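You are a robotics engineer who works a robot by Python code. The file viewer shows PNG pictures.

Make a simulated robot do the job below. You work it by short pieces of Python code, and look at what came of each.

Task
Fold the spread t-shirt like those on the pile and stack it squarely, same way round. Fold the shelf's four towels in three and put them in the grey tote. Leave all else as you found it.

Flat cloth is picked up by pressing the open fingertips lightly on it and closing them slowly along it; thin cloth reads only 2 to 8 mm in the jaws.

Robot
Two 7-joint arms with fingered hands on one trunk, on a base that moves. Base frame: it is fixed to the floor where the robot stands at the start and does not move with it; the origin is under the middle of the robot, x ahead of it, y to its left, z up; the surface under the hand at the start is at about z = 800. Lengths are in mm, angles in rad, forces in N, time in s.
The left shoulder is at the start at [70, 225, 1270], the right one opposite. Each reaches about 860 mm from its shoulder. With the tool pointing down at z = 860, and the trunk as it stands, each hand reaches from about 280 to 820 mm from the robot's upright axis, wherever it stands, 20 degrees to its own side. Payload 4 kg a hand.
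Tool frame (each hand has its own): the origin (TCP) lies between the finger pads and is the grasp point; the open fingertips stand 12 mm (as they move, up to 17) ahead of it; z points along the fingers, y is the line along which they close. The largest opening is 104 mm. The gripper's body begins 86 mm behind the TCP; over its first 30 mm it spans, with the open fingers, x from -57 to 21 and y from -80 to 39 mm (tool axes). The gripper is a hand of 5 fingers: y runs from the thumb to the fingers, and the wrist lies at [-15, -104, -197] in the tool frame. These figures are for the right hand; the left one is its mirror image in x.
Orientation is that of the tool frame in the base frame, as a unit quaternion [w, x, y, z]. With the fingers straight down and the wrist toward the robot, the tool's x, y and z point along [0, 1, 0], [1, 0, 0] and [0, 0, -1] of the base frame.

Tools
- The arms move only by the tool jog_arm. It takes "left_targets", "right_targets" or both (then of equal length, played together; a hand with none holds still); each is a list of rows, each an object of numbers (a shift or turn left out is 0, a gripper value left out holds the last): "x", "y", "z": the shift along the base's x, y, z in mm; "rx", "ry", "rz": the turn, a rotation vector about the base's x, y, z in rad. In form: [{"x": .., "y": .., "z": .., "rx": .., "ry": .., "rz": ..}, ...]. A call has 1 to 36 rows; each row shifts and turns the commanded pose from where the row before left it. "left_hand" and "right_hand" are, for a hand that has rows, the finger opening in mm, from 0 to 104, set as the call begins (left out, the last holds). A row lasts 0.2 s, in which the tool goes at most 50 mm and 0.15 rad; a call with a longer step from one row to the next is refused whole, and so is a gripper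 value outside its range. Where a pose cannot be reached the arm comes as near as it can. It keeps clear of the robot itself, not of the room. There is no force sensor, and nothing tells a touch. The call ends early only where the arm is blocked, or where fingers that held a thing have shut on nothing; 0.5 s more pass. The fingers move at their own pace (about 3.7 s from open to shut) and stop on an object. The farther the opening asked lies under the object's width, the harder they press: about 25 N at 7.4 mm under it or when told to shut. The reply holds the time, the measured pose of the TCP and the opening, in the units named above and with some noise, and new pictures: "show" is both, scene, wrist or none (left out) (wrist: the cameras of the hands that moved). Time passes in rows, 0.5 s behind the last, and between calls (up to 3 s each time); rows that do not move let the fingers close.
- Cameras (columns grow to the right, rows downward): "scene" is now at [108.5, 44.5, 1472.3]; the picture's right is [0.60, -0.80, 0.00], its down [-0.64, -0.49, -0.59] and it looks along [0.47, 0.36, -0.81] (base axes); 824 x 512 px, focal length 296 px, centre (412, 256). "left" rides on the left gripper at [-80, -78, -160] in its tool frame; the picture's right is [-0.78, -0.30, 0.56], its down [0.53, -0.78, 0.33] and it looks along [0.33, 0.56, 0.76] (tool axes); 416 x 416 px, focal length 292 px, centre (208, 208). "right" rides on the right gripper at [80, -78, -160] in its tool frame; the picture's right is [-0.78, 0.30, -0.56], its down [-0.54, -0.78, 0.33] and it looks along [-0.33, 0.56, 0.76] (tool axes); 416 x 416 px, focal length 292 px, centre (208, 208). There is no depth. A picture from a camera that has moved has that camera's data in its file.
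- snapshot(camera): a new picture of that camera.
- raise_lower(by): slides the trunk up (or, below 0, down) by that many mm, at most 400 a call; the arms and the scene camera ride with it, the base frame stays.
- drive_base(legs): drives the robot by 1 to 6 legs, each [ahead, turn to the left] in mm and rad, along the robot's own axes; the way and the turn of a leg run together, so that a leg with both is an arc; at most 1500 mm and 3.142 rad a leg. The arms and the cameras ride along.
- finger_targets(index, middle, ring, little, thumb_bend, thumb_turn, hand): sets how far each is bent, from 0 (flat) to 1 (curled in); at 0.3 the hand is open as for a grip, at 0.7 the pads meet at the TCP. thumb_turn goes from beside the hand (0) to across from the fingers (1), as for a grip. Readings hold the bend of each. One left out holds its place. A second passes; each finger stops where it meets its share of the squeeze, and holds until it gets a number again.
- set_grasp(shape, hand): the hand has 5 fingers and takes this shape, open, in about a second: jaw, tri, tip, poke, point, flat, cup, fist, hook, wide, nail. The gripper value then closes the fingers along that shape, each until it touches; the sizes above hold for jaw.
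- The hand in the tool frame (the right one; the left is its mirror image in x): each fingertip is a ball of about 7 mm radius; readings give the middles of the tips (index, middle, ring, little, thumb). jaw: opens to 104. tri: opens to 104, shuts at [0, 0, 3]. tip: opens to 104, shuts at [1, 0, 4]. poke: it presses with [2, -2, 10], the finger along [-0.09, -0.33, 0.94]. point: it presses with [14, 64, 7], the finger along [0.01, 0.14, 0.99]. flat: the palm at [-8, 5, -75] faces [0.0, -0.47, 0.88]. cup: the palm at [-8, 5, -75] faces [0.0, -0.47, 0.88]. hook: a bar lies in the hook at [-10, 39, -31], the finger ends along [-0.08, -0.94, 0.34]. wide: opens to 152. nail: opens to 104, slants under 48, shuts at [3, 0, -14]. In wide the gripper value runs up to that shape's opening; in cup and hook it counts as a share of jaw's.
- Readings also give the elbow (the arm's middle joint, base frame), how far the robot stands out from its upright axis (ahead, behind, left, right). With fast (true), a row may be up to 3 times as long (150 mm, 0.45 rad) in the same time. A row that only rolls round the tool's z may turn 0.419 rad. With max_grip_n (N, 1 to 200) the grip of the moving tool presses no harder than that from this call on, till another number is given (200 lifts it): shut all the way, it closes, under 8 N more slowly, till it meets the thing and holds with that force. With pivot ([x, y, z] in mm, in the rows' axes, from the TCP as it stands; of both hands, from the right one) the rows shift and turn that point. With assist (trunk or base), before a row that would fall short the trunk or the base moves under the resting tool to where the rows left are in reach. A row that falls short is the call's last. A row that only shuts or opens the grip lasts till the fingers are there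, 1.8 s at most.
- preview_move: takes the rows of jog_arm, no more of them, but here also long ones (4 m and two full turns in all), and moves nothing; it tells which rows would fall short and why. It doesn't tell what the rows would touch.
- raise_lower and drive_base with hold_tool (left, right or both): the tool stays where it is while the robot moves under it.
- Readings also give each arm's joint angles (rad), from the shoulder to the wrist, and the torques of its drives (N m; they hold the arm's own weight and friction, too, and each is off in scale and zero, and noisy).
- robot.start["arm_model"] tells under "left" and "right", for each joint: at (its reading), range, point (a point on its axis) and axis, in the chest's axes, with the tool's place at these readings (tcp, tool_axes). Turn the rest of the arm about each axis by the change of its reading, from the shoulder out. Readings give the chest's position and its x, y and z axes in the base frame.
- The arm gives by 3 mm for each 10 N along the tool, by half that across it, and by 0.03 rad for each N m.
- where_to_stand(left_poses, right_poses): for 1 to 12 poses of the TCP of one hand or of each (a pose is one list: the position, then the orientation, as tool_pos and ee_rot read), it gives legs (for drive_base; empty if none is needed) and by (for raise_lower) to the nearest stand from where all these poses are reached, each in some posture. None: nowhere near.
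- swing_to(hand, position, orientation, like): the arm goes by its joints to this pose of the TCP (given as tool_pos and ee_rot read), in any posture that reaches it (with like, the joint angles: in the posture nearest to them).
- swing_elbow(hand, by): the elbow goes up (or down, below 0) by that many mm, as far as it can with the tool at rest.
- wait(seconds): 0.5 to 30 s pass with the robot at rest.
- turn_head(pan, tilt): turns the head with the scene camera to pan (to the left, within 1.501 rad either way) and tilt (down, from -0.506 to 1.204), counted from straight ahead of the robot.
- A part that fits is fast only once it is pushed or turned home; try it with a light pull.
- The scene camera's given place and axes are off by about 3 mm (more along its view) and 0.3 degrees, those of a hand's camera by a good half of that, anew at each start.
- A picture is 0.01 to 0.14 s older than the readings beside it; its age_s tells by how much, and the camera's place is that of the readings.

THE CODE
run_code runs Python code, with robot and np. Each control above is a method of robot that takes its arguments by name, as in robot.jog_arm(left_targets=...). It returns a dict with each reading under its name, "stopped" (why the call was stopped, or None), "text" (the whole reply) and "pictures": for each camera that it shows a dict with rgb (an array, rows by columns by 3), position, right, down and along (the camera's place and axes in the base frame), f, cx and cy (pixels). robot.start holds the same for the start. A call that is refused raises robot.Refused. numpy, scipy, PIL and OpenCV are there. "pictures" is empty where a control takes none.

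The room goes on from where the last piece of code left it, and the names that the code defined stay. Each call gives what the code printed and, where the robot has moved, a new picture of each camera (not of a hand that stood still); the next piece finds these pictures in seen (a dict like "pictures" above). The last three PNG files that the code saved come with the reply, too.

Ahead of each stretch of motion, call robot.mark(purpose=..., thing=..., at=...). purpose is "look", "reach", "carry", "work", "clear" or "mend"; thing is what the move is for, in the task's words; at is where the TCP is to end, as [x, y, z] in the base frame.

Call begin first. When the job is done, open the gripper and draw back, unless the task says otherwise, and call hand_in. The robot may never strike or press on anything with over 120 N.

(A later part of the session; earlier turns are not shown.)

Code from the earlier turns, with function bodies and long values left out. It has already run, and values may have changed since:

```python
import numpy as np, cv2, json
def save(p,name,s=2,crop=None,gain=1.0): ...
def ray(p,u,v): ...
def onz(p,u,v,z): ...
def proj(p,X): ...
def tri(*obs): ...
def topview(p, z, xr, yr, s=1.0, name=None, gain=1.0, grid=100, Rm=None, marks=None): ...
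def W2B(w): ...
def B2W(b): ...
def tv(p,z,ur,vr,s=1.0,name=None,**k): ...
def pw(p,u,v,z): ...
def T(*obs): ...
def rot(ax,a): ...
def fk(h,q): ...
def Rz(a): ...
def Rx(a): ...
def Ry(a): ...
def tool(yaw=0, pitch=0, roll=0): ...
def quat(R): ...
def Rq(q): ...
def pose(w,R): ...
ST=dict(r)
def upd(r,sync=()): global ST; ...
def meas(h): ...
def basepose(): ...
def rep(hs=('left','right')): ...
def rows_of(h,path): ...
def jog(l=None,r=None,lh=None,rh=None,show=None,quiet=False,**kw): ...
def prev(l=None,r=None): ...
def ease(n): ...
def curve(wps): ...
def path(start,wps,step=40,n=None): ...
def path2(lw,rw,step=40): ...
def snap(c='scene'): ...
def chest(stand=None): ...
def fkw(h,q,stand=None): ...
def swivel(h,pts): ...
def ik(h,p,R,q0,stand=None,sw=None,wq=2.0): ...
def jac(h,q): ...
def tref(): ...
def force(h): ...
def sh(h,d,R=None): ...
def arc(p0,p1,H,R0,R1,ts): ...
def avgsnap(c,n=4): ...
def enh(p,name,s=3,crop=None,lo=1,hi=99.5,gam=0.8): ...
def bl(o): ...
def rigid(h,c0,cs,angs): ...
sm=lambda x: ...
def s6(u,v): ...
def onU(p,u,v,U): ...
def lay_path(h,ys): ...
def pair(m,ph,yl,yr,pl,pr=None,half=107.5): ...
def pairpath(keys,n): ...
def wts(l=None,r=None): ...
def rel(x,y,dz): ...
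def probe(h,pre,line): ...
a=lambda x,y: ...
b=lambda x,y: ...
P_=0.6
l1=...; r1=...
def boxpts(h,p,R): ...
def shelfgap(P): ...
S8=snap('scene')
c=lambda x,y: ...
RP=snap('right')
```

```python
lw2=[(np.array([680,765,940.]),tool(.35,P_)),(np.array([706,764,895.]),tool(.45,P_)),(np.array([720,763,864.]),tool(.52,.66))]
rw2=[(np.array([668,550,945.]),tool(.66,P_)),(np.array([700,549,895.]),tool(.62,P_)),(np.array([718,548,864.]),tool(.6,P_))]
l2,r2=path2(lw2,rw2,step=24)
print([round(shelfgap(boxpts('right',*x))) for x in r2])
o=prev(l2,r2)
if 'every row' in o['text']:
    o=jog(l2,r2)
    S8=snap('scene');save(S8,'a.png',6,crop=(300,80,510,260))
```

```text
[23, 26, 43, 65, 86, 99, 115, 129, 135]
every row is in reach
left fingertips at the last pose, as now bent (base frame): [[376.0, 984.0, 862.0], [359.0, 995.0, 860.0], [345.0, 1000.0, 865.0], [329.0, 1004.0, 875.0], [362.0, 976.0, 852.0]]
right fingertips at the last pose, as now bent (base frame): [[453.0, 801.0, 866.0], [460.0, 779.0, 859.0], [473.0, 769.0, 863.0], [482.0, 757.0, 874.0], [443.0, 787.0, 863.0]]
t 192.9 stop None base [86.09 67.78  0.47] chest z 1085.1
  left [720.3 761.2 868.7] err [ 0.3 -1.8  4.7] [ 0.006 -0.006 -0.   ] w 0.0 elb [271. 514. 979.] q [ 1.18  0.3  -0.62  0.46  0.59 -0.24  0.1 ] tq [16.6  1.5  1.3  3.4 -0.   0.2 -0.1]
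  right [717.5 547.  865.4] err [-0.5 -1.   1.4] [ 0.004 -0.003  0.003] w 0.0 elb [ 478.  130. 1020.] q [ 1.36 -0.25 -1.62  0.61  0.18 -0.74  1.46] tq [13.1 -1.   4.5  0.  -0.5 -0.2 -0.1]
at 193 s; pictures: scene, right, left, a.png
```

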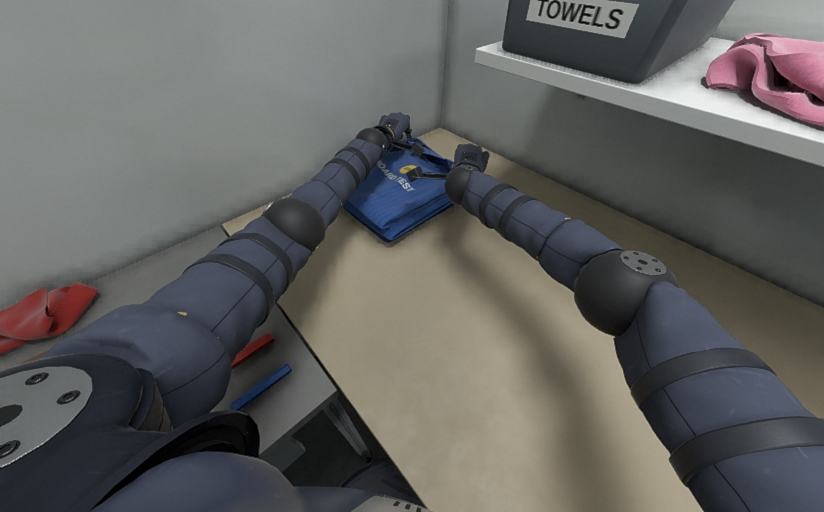

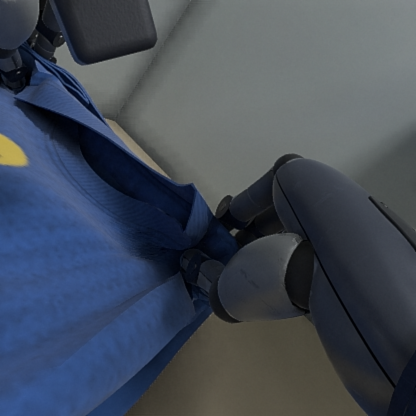

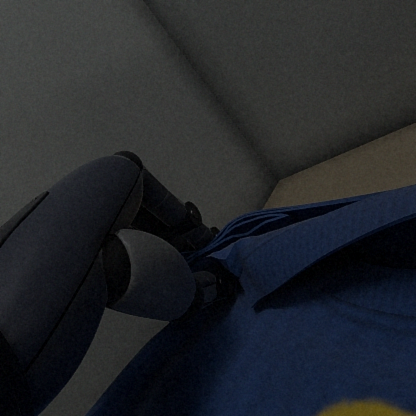

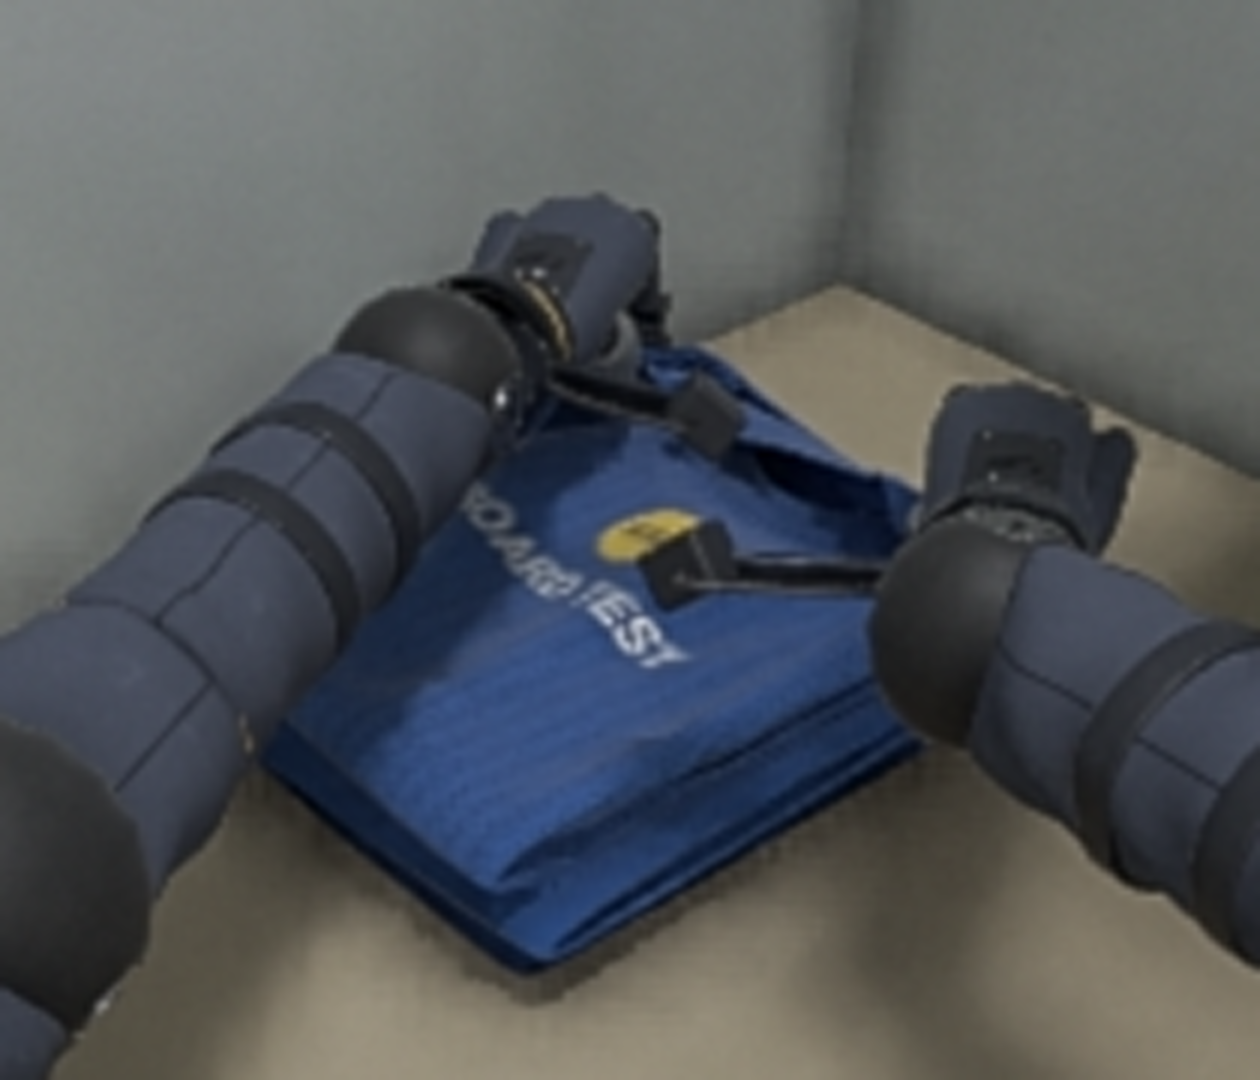

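```python
tv(S8,845,(380,840),(460,880),2,'a.png',grid=50)
c=lambda x,y:(S8,300+x/6,80+y/6)
for z in (835,845): print(z,'R',pw(*c(500,892),z),'mid',pw(*c(370,790),z),'side',pw(*c(700,775),z),pw(*c(860,690),z))
print('pile',pw(*c(535,965),820))
LP=avgsnap('left',4);enh(LP,'b.png',2)
```

```text
835 R [461.8 546.3 835. ] mid [460.7 626.8 835. ] side [563.4 545.  835. ] [650.7 539.9 835. ]
845 R [455.7 537.5 845. ] mid [454.6 616.3 845. ] side [555.1 536.3 845. ] [640.5 531.3 845. ]
pile [455.8 519.9 820. ]
at 194 s; pictures: a.png, b.png
```

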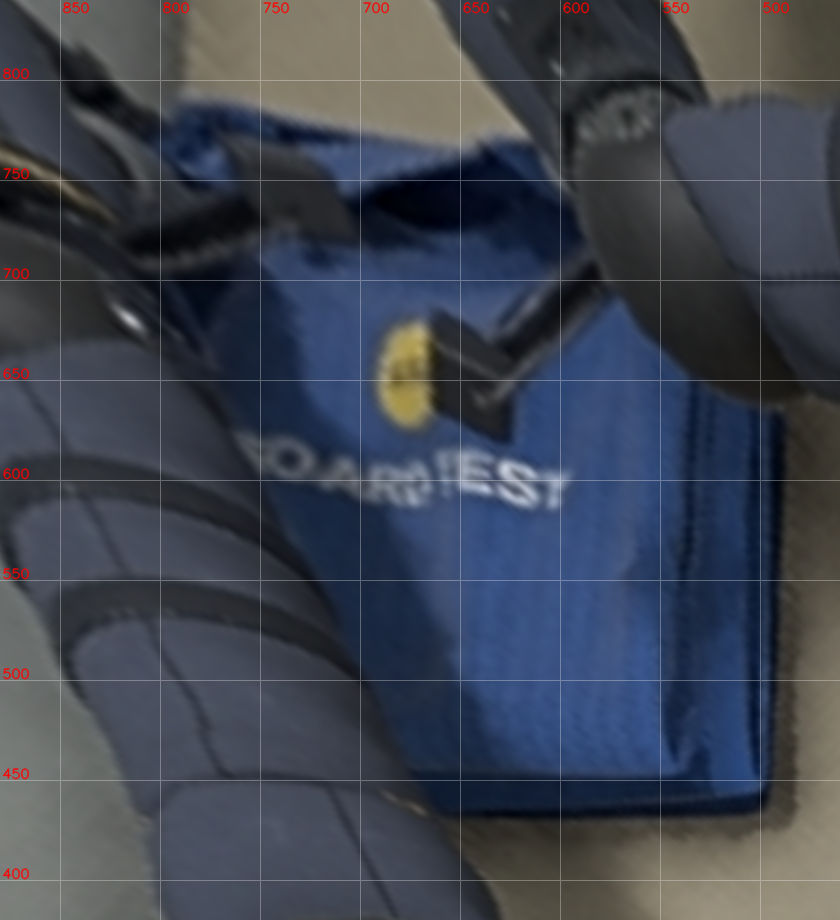

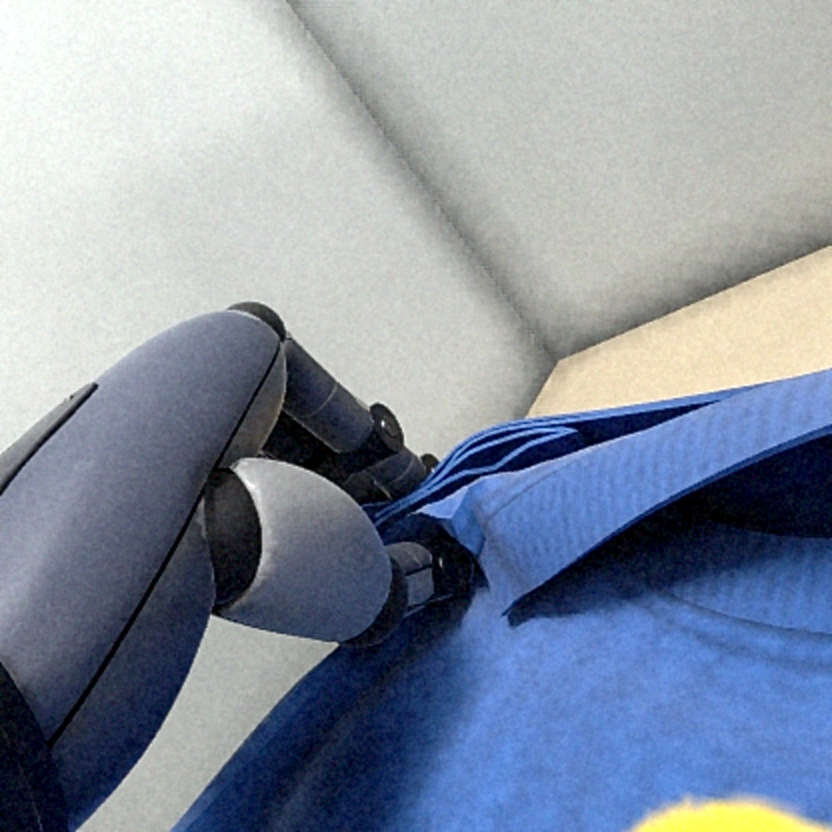

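```python
robot.mark(purpose='clear',thing='folded t-shirt',at=list(W2B([721,762,872])))
o=jog([(np.array([721,762,872.]),tool(.52,.66))],[(np.array([721,547,868.]),tool(.6,P_))])
for h in ('right','left'):
    o=robot.finger_targets(index=0.3,middle=0.3,ring=0.3,little=0.3,hand=h);upd(o)
    print(h,ST[h+'_bend'],ST[h+'_fingertips'],o['stopped'])
S8=snap('scene');save(S8,'a.png',6,crop=(300,80,510,260))
LP=avgsnap('left',4);enh(LP,'b.png',2);RP=snap('right');save(RP,'c.png',2,gain=1.4)
```

```text
t 194.0 stop None base [86.09 67.78  0.47] chest z 1084.9
  left [720.9 761.6 872.1] err [-0.1 -0.4  0.1] [ 0.003 -0.     0.   ] w 0.0 elb [270. 515. 980.] q [ 1.18  0.31 -0.61  0.48  0.57 -0.26  0.11] tq [19.1  2.7  2.3  5.4 -0.1  0.8  0. ]
  right [720.4 546.9 867.7] err [-0.6 -0.1 -0.3] [ 0.003 -0.002  0.001] w 0.0 elb [ 480.  129. 1021.] q [ 1.37 -0.24 -1.61  0.61  0.19 -0.74  1.45] tq [14.2 -0.9  4.3 -0.  -0.6 -0.1 -0.2]
right [0.31, 0.31, 0.3, 0.3, 1.0, 0.84] [[6.4, 57.2, 2.4], [-11.1, 57.8, 5.6], [-28.5, 59.1, 1.2], [-43.7, 56.7, -19.3], [5.8, 21.8, -12.4]] None
left [0.31, 0.39, 0.39, 0.42, 0.89, 0.97] [[-5.9, 57.4, 3.1], [11.3, 45.1, 6.6], [27.0, 46.0, 3.8], [45.3, 46.3, -12.9], [-4.6, 25.2, -13.2]] None
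at 198 s; pictures: scene, right, left, a.png, b.png, c.png
```

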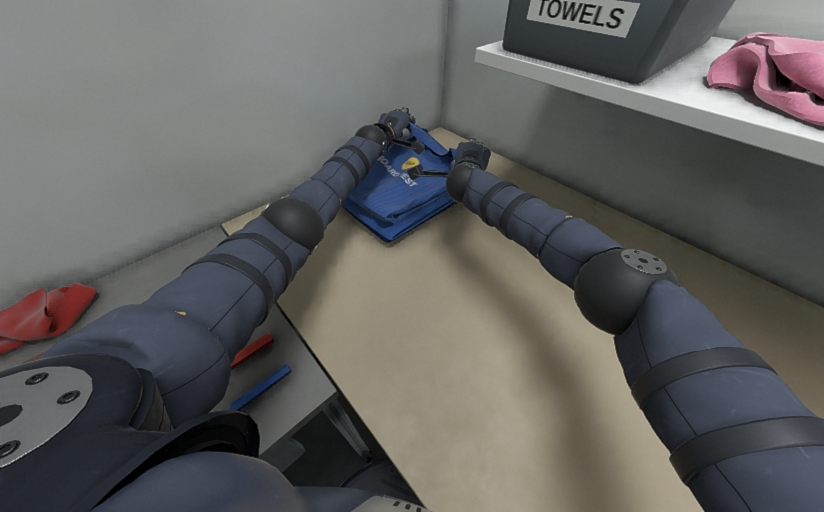

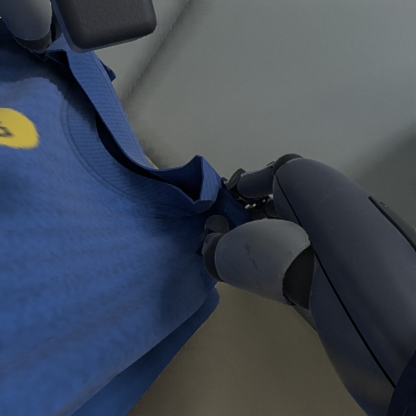

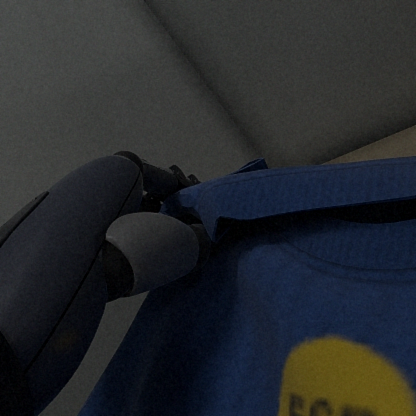

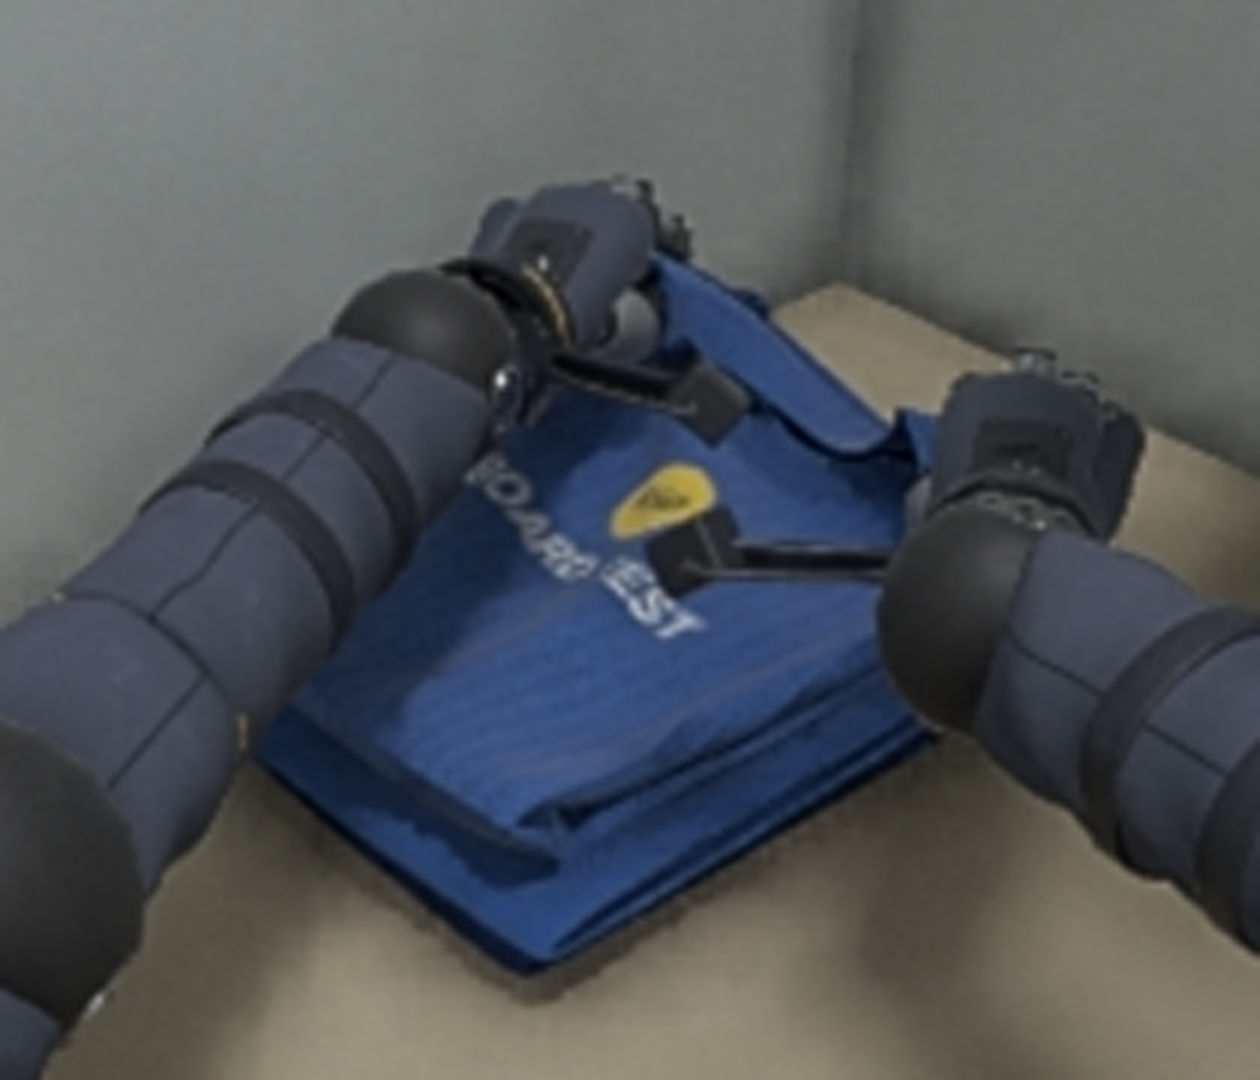

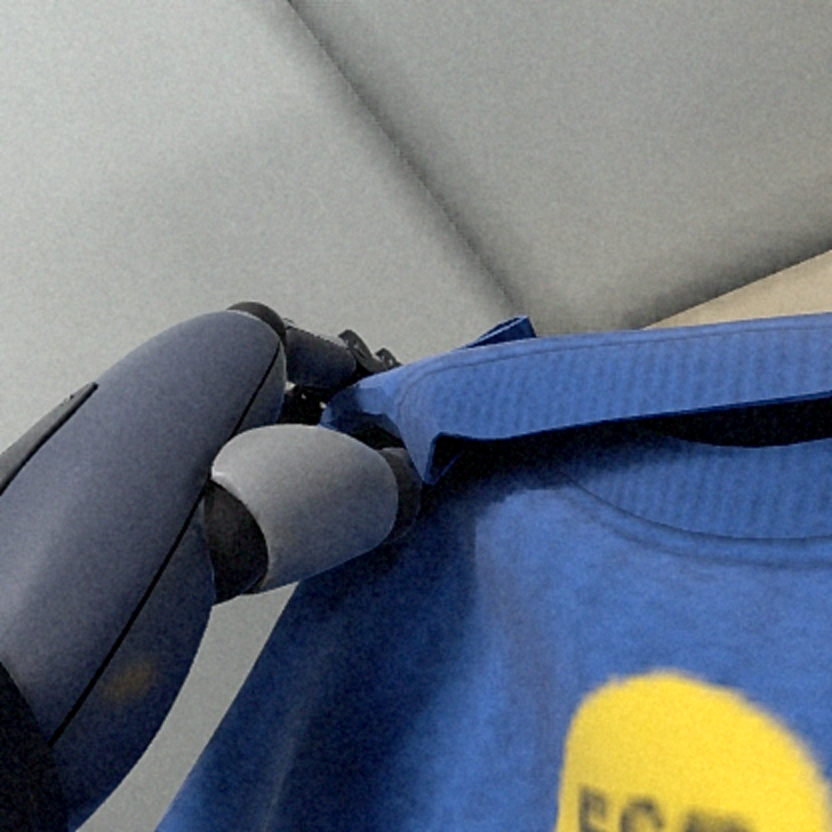

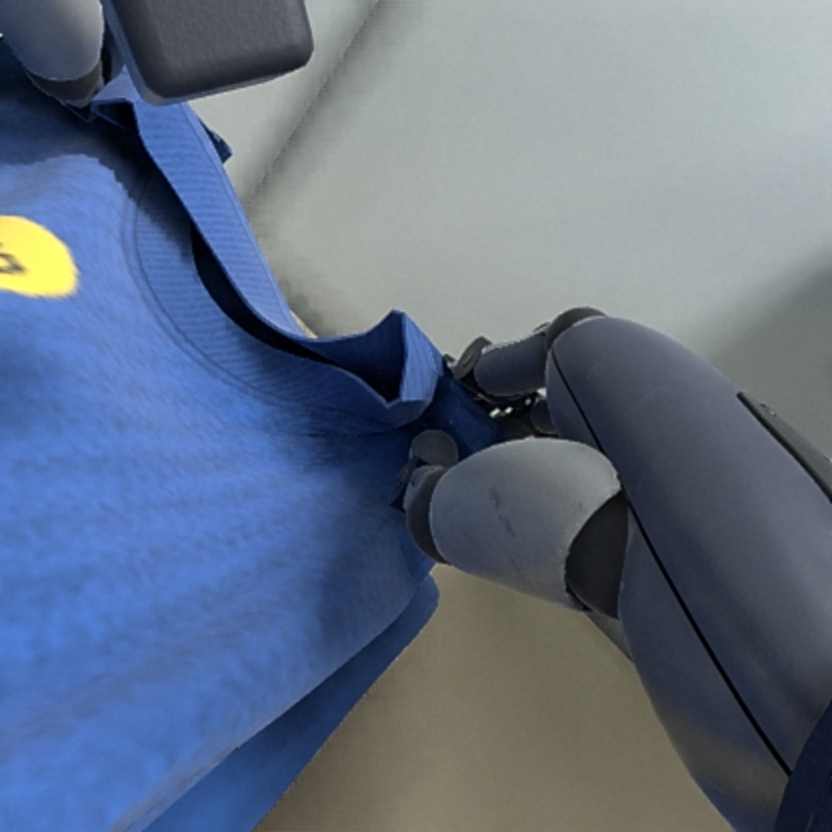

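```python
RP=avgsnap('right',5);enh(RP,'a.png',6,crop=(150,130,330,330),gam=0.6,hi=90)
LP=avgsnap('left',8);enh(LP,'b.png',6,crop=(110,120,310,290),gam=0.6,hi=80)
SP=avgsnap('scene',5);enh(SP,'c.png',8,crop=(370,100,510,250),gam=0.7)
o=robot.snapshot(camera='left')
print(o.keys() if isinstance(o,dict) else '')
for k in o:
    if 'bend' in k or 'fingertips' in k: print(k,o[k])
c=lambda x,y:(S8,300+x/6,80+y/6)
for z in (835,845): print(z,'R',pw(*c(555,868),z),'mid',pw(*c(400,790),z))
```

```text
dict_keys(['stopped', 'text', 'taken', 'pictures'])
835 R [485.8 542.3 835. ] mid [469.8 618.4 835. ]
845 R [479.2 533.7 845. ] mid [463.5 608.1 845. ]
at 198 s; pictures: a.png, b.png, c.png
```

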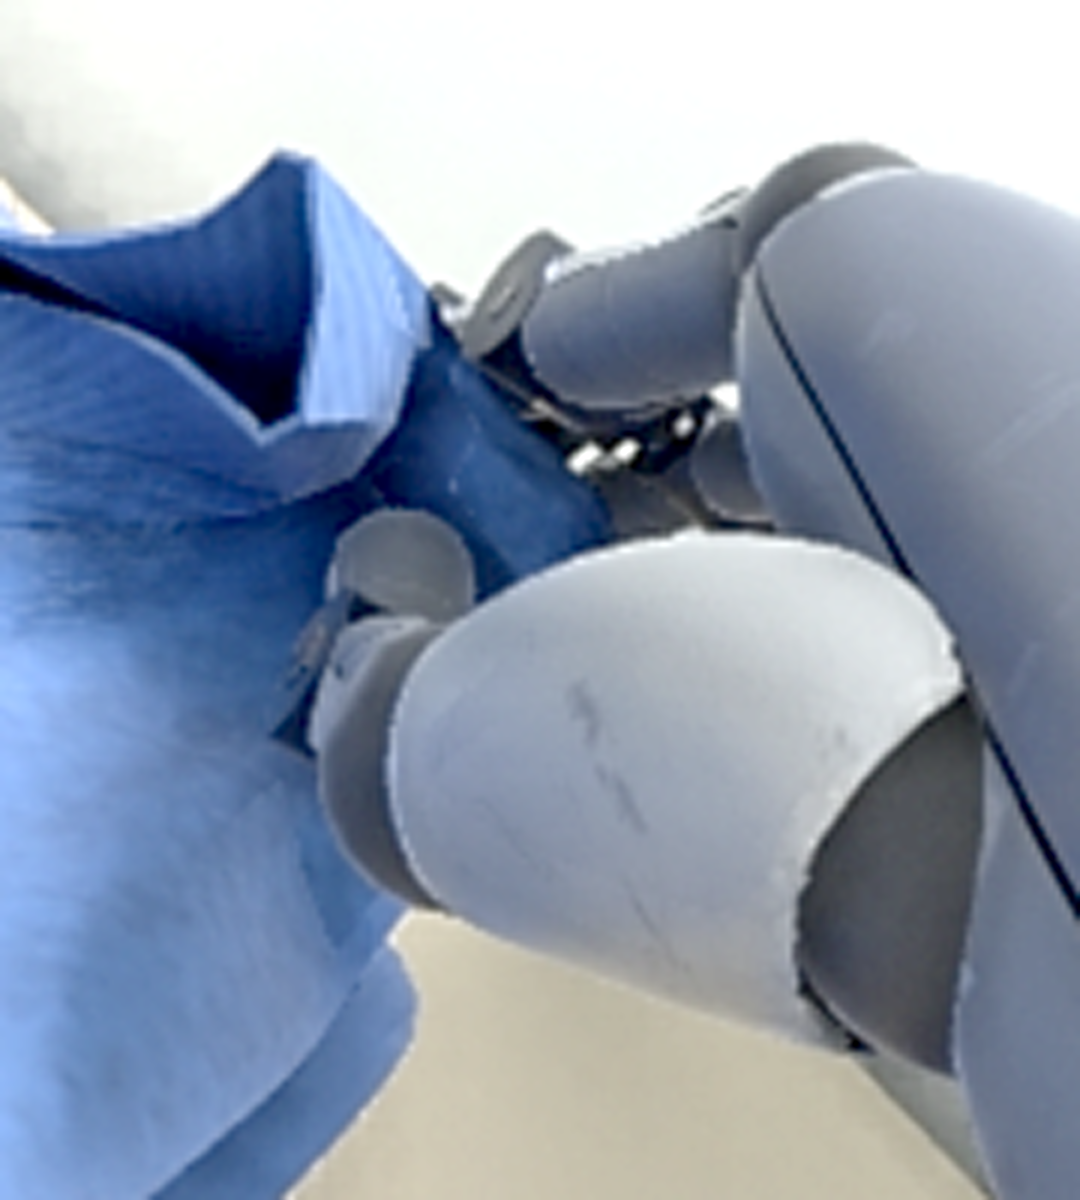

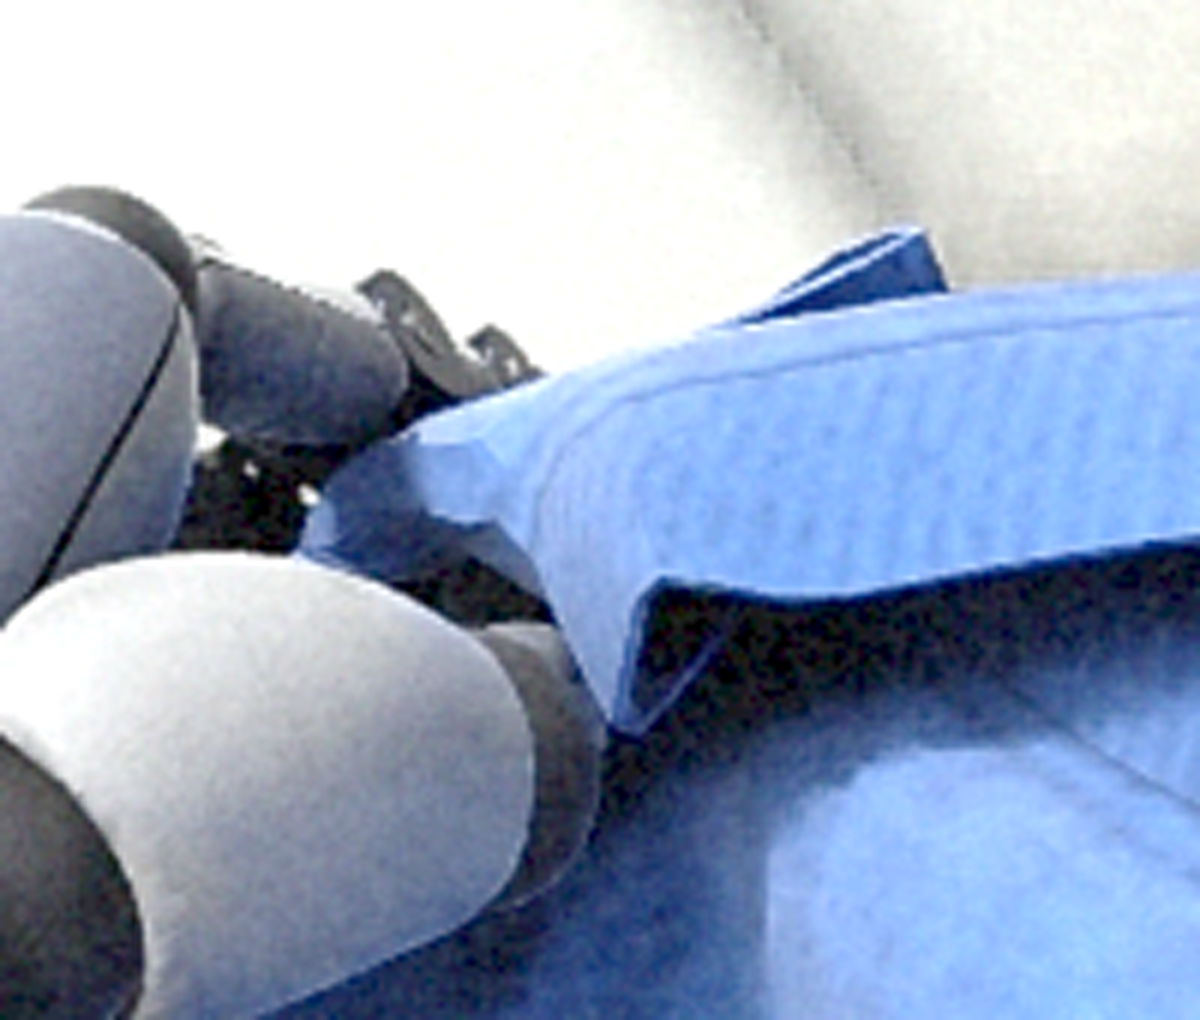

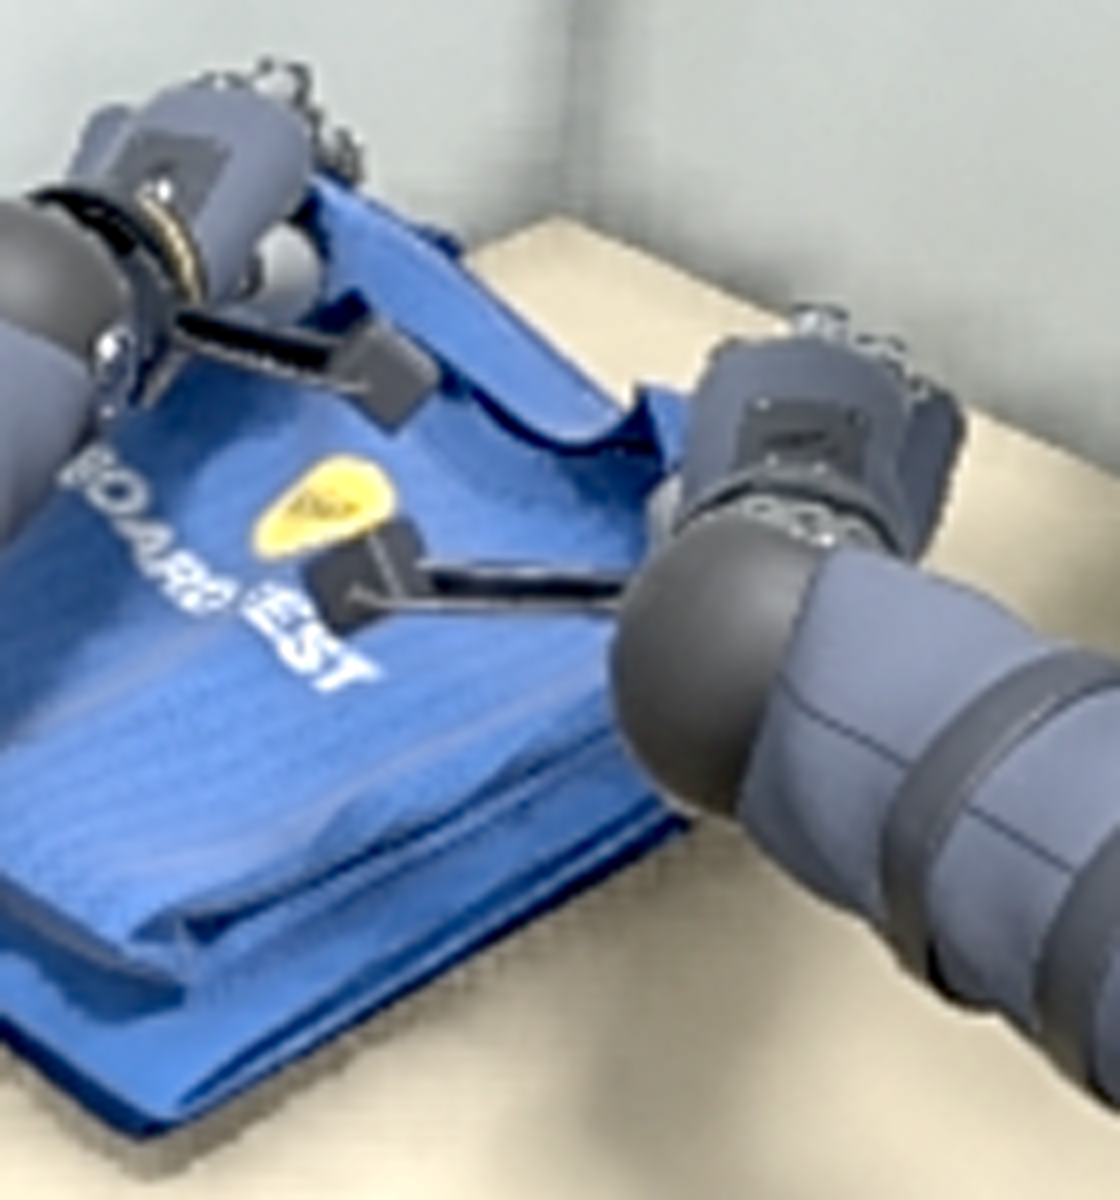

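```python
robot.mark(purpose='mend',thing='folded t-shirt',at=list(W2B([721,762,872])))
for h in ('right','left'):
    o=robot.finger_targets(index=0.75,middle=0.6,ring=0.58,little=0.58,hand=h);upd(o)
    print(h,o['stopped'])
for h in ('right','left'): print(h,ST[h+'_bend'],ST[h+'_fingertips'])
rep()
RP=avgsnap('right',3);enh(RP,'a.png',4,crop=(100,100,330,330),gam=0.6,hi=90)
LP=avgsnap('left',6);enh(LP,'b.png',4,crop=(110,120,340,320),gam=0.6,hi=80)
```

```text
right None
left None
right [0.51, 0.6, 0.57, 0.57, 0.84, 1.0] [[8.5, 27.7, 6.9], [-10.8, 20.1, 4.4], [-27.7, 25.4, 1.6], [-42.1, 27.3, -11.5], [1.8, 17.7, -9.9]]
left [0.44, 0.52, 0.57, 0.49, 0.85, 1.0] [[-9.6, 37.0, 6.0], [11.9, 30.0, 6.1], [27.7, 24.5, -0.3], [44.9, 35.4, -11.1], [-3.5, 17.8, -9.4]]
t 200.9 stop None base [86.09 67.78  0.47] chest z 1085.0
  left [720.9 762.1 872.3] err [-0.1  0.1  0.3] [0.001 0.001 0.002] w 10.7 elb [270. 516. 979.] q [ 1.18  0.31 -0.61  0.48  0.56 -0.27  0.11] tq [20.5  2.   2.1  6.   0.   1.2  0. ]
  right [721.8 547.6 867.4] err [ 0.8  0.6 -0.6] [ 0.    -0.001 -0.002] w 6.2 elb [ 478.  130. 1021.] q [ 1.37 -0.25 -1.61  0.6   0.19 -0.74  1.45] tq [14.7 -1.8  4.6  0.6 -0.6  0.2 -0. ]
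at 201 s; pictures: scene, right, left, a.png, b.png
```

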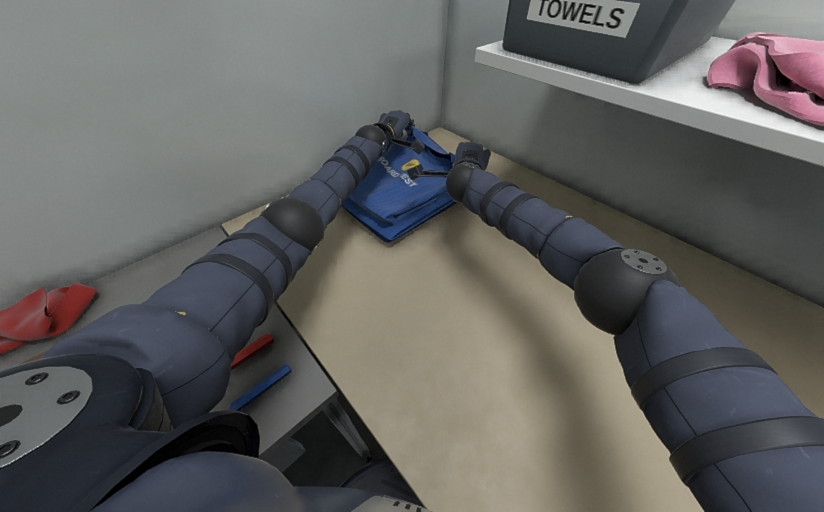

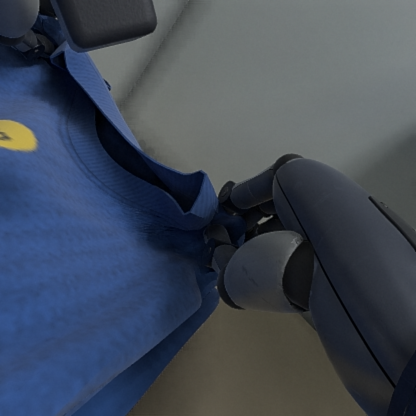

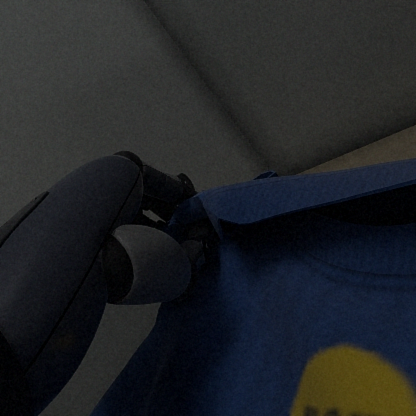

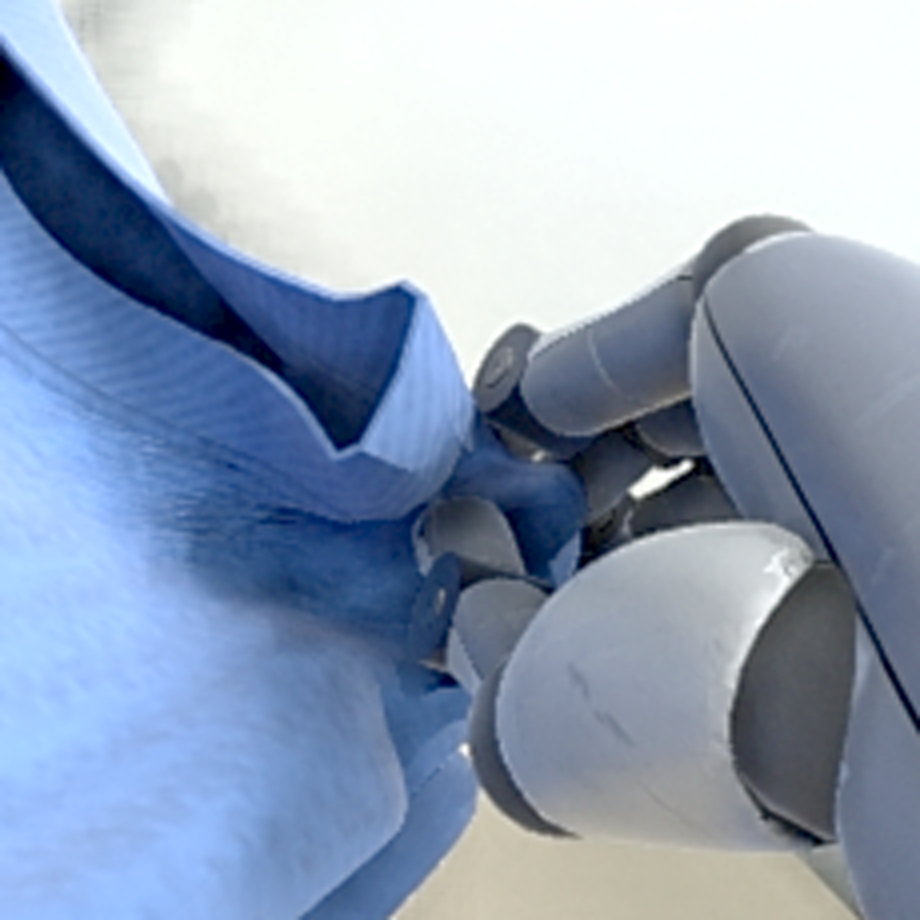

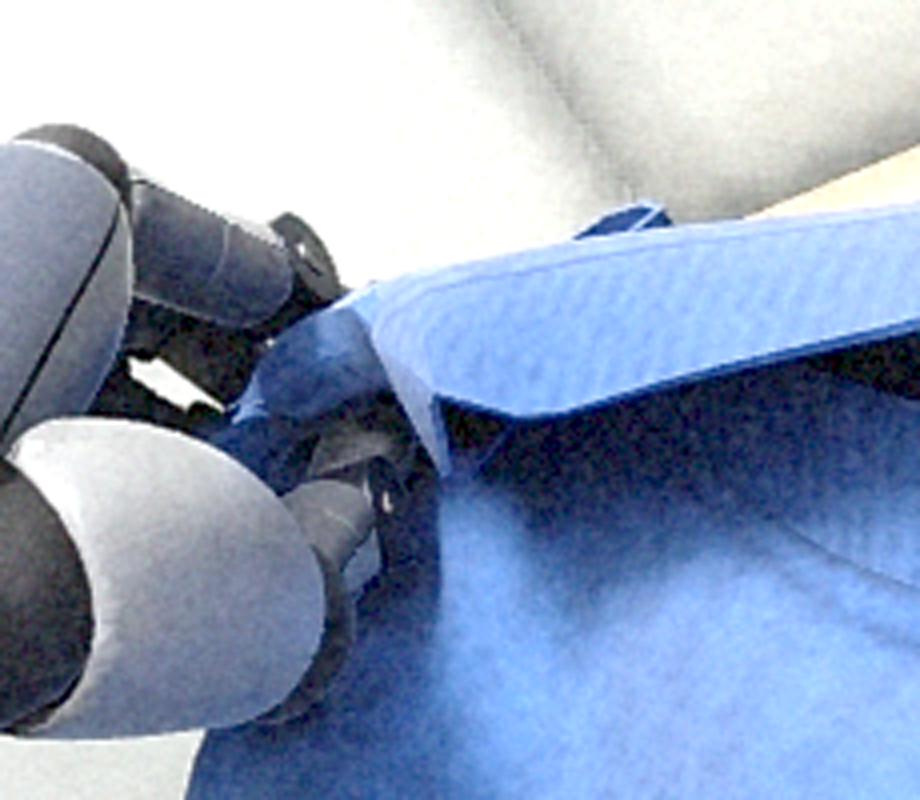

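```python
robot.mark(purpose='mend',thing='folded t-shirt',at=list(W2B([600,755,1000])))
lw=[(np.array([680,759,925.]),tool(.42,P_)),(np.array([600,755,1000.]),tool(.28,P_))]
rw=[(np.array([680,544,922.]),tool(.62,P_)),(np.array([598,539,998.]),tool(.66,P_))]
l2,r2=path2(lw,rw,step=28)
g=[round(shelfgap(boxpts('right',*x))) for x in r2];print(g)
o=prev(l2,r2)
if 'every row' in o['text'] and min(g)>15:
    o=jog(l2,r2)
    for h in ('right','left'): print(h,ST[h+'_bend'],ST[h+'_fingertips'])
    S8=avgsnap('scene',3);enh(S8,'a.png',6,crop=(300,70,510,260),gam=0.7)
```

```text
[124, 109, 97, 77, 58, 50, 44, 42]
every row is in reach
left fingertips at the last pose, as now bent (base frame): [[291.0, 943.0, 1015.0], [273.0, 955.0, 1011.0], [258.0, 963.0, 1014.0], [248.0, 976.0, 1028.0], [270.0, 932.0, 1018.0]]
right fingertips at the last pose, as now bent (base frame): [[347.0, 757.0, 1007.0], [361.0, 740.0, 1005.0], [377.0, 734.0, 1011.0], [387.0, 722.0, 1023.0], [345.0, 738.0, 1016.0]]
t 203.3 stop None base [86.09 67.78  0.47] chest z 1084.3
  left [599.5 755.  999.6] err [-0.5 -0.  -0.4] [ 0.002 -0.001 -0.007] w 8.8 elb [142. 599. 987.] q [ 1.09  0.77 -0.58  1.2   1.09 -0.75 -0.11] tq [16.5  4.4  5.7  3.9  0.1  1.3 -0.1]
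  right [598.1 539.4 996.6] err [ 0.1  0.4 -1.4] [ 0.    -0.    -0.001] w 6.2 elb [ 512.  101. 1083.] q [ 1.56 -0.13 -1.51  1.23  0.34 -1.22  1.38] tq [13.7  0.5  7.7  0.3 -0.8  0.2 -0. ]
right [0.51, 0.6, 0.57, 0.57, 0.84, 1.0] [[8.5, 27.7, 6.9], [-10.8, 20.1, 4.4], [-28.0, 23.8, 1.9], [-42.0, 27.5, -12.0], [1.8, 17.7, -9.9]]
left [0.46, 0.53, 0.57, 0.57, 0.83, 1.0] [[-8.1, 35.3, 6.0], [12.0, 28.6, 5.7], [28.4, 24.5, -1.3], [43.3, 25.5, -12.5], [-3.5, 17.8, -9.4]]
at 204 s; pictures: scene, right, left, a.png
```

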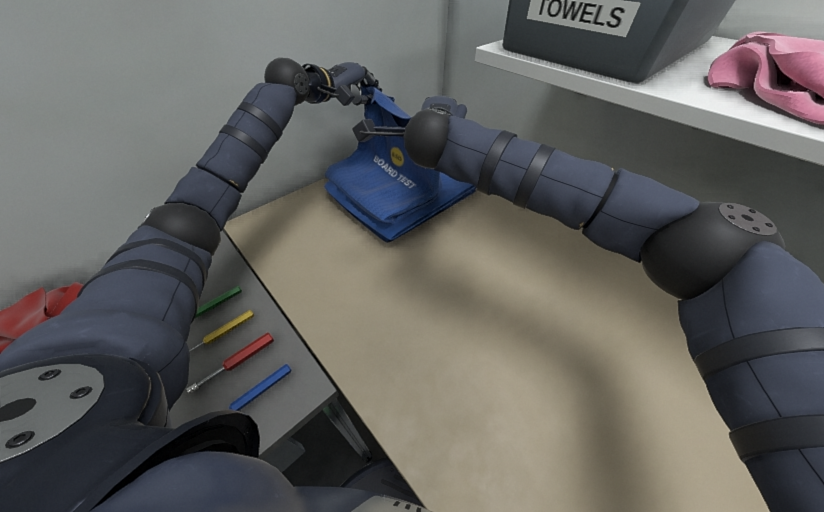

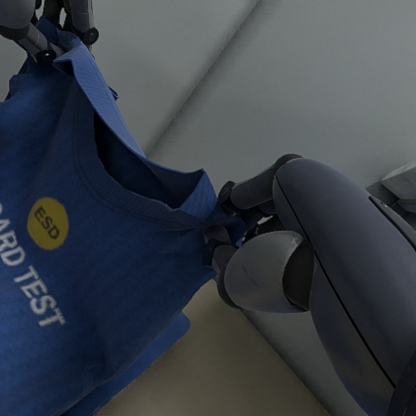

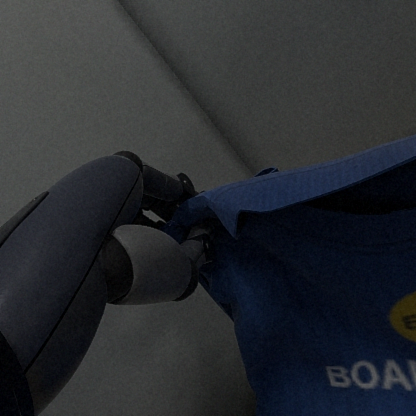

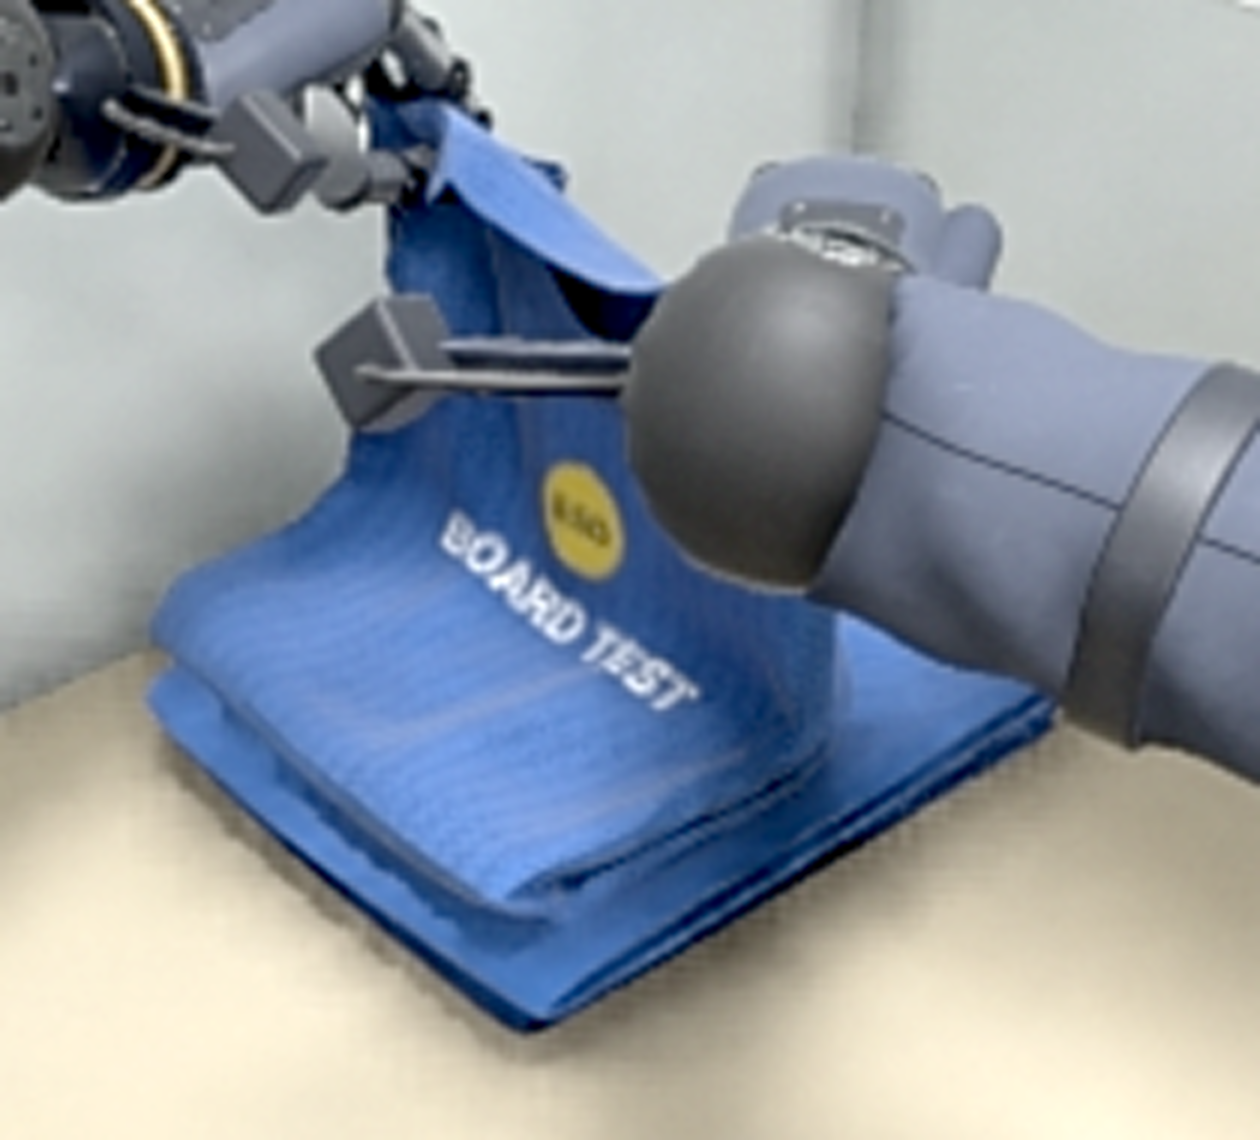

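```python
lw=[(np.array([535,751,1062.]),tool(.22,P_)),(np.array([480,748,1112.]),tool(.2,P_)),(np.array([456,746,1132.]),tool(.2,P_))]
rw=[(np.array([528,535,1062.]),tool(.72,P_)),(np.array([468,532,1112.]),tool(.8,P_)),(np.array([440,531,1132.]),tool(.85,P_))]
l2,r2=path2(lw,rw,step=28)
g=[round(shelfgap(boxpts('right',*x))) for x in r2];print(g)
o=prev(l2,r2)
if 'every row' in o['text'] and min(g)>15:
    o=jog(l2,r2)
    for h in ('right','left'): print(h,ST[h+'_bend'],ST[h+'_fingertips'])
    S8=avgsnap('scene',3);enh(S8,'a.png',6,crop=(280,70,490,260),gam=0.7)
```

```text
[40, 44, 48, 61, 82, 103, 122, 139, 146]
every row is in reach
left fingertips at the last pose, as now bent (base frame): [[162.0, 876.0, 1146.0], [146.0, 890.0, 1143.0], [131.0, 899.0, 1145.0], [118.0, 908.0, 1157.0], [141.0, 867.0, 1150.0]]
right fingertips at the last pose, as now bent (base frame): [[199.0, 689.0, 1141.0], [216.0, 675.0, 1139.0], [232.0, 671.0, 1144.0], [244.0, 662.0, 1157.0], [200.0, 670.0, 1150.0]]
t 206.3 stop None base [86.09 67.78  0.47] chest z 1084.5
  left [ 456.1  746.2 1131.6] err [ 0.1  0.2 -0.4] [-0.001  0.002 -0.002] w 8.8 elb [  42.  626. 1037.] q [ 1.14  1.11 -0.42  1.48  1.39 -1.06 -0.12] tq [12.1  5.8  6.5  2.7  0.2  1.4  0. ]
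  right [ 440.1  531.7 1130.5] err [ 0.1  0.7 -1.5] [ 0.004 -0.004 -0.   ] w 6.2 elb [ 473.  102. 1219.] q [ 2.   -0.18 -1.51  1.47  0.76 -1.32  1.46] tq [11.   3.5  7.4 -2.1 -1.   0.2 -0.1]
right [0.51, 0.6, 0.57, 0.57, 0.84, 1.0] [[8.5, 27.7, 6.9], [-10.8, 20.1, 4.4], [-28.0, 23.8, 1.9], [-42.0, 27.5, -12.0], [1.8, 17.7, -9.9]]
left [0.46, 0.53, 0.57, 0.57, 0.82, 1.0] [[-8.1, 35.3, 6.0], [11.4, 27.8, 5.5], [28.4, 24.5, -1.3], [43.3, 25.5, -12.5], [-3.5, 17.8, -9.4]]
at 207 s; pictures: scene, right, left, a.png
```

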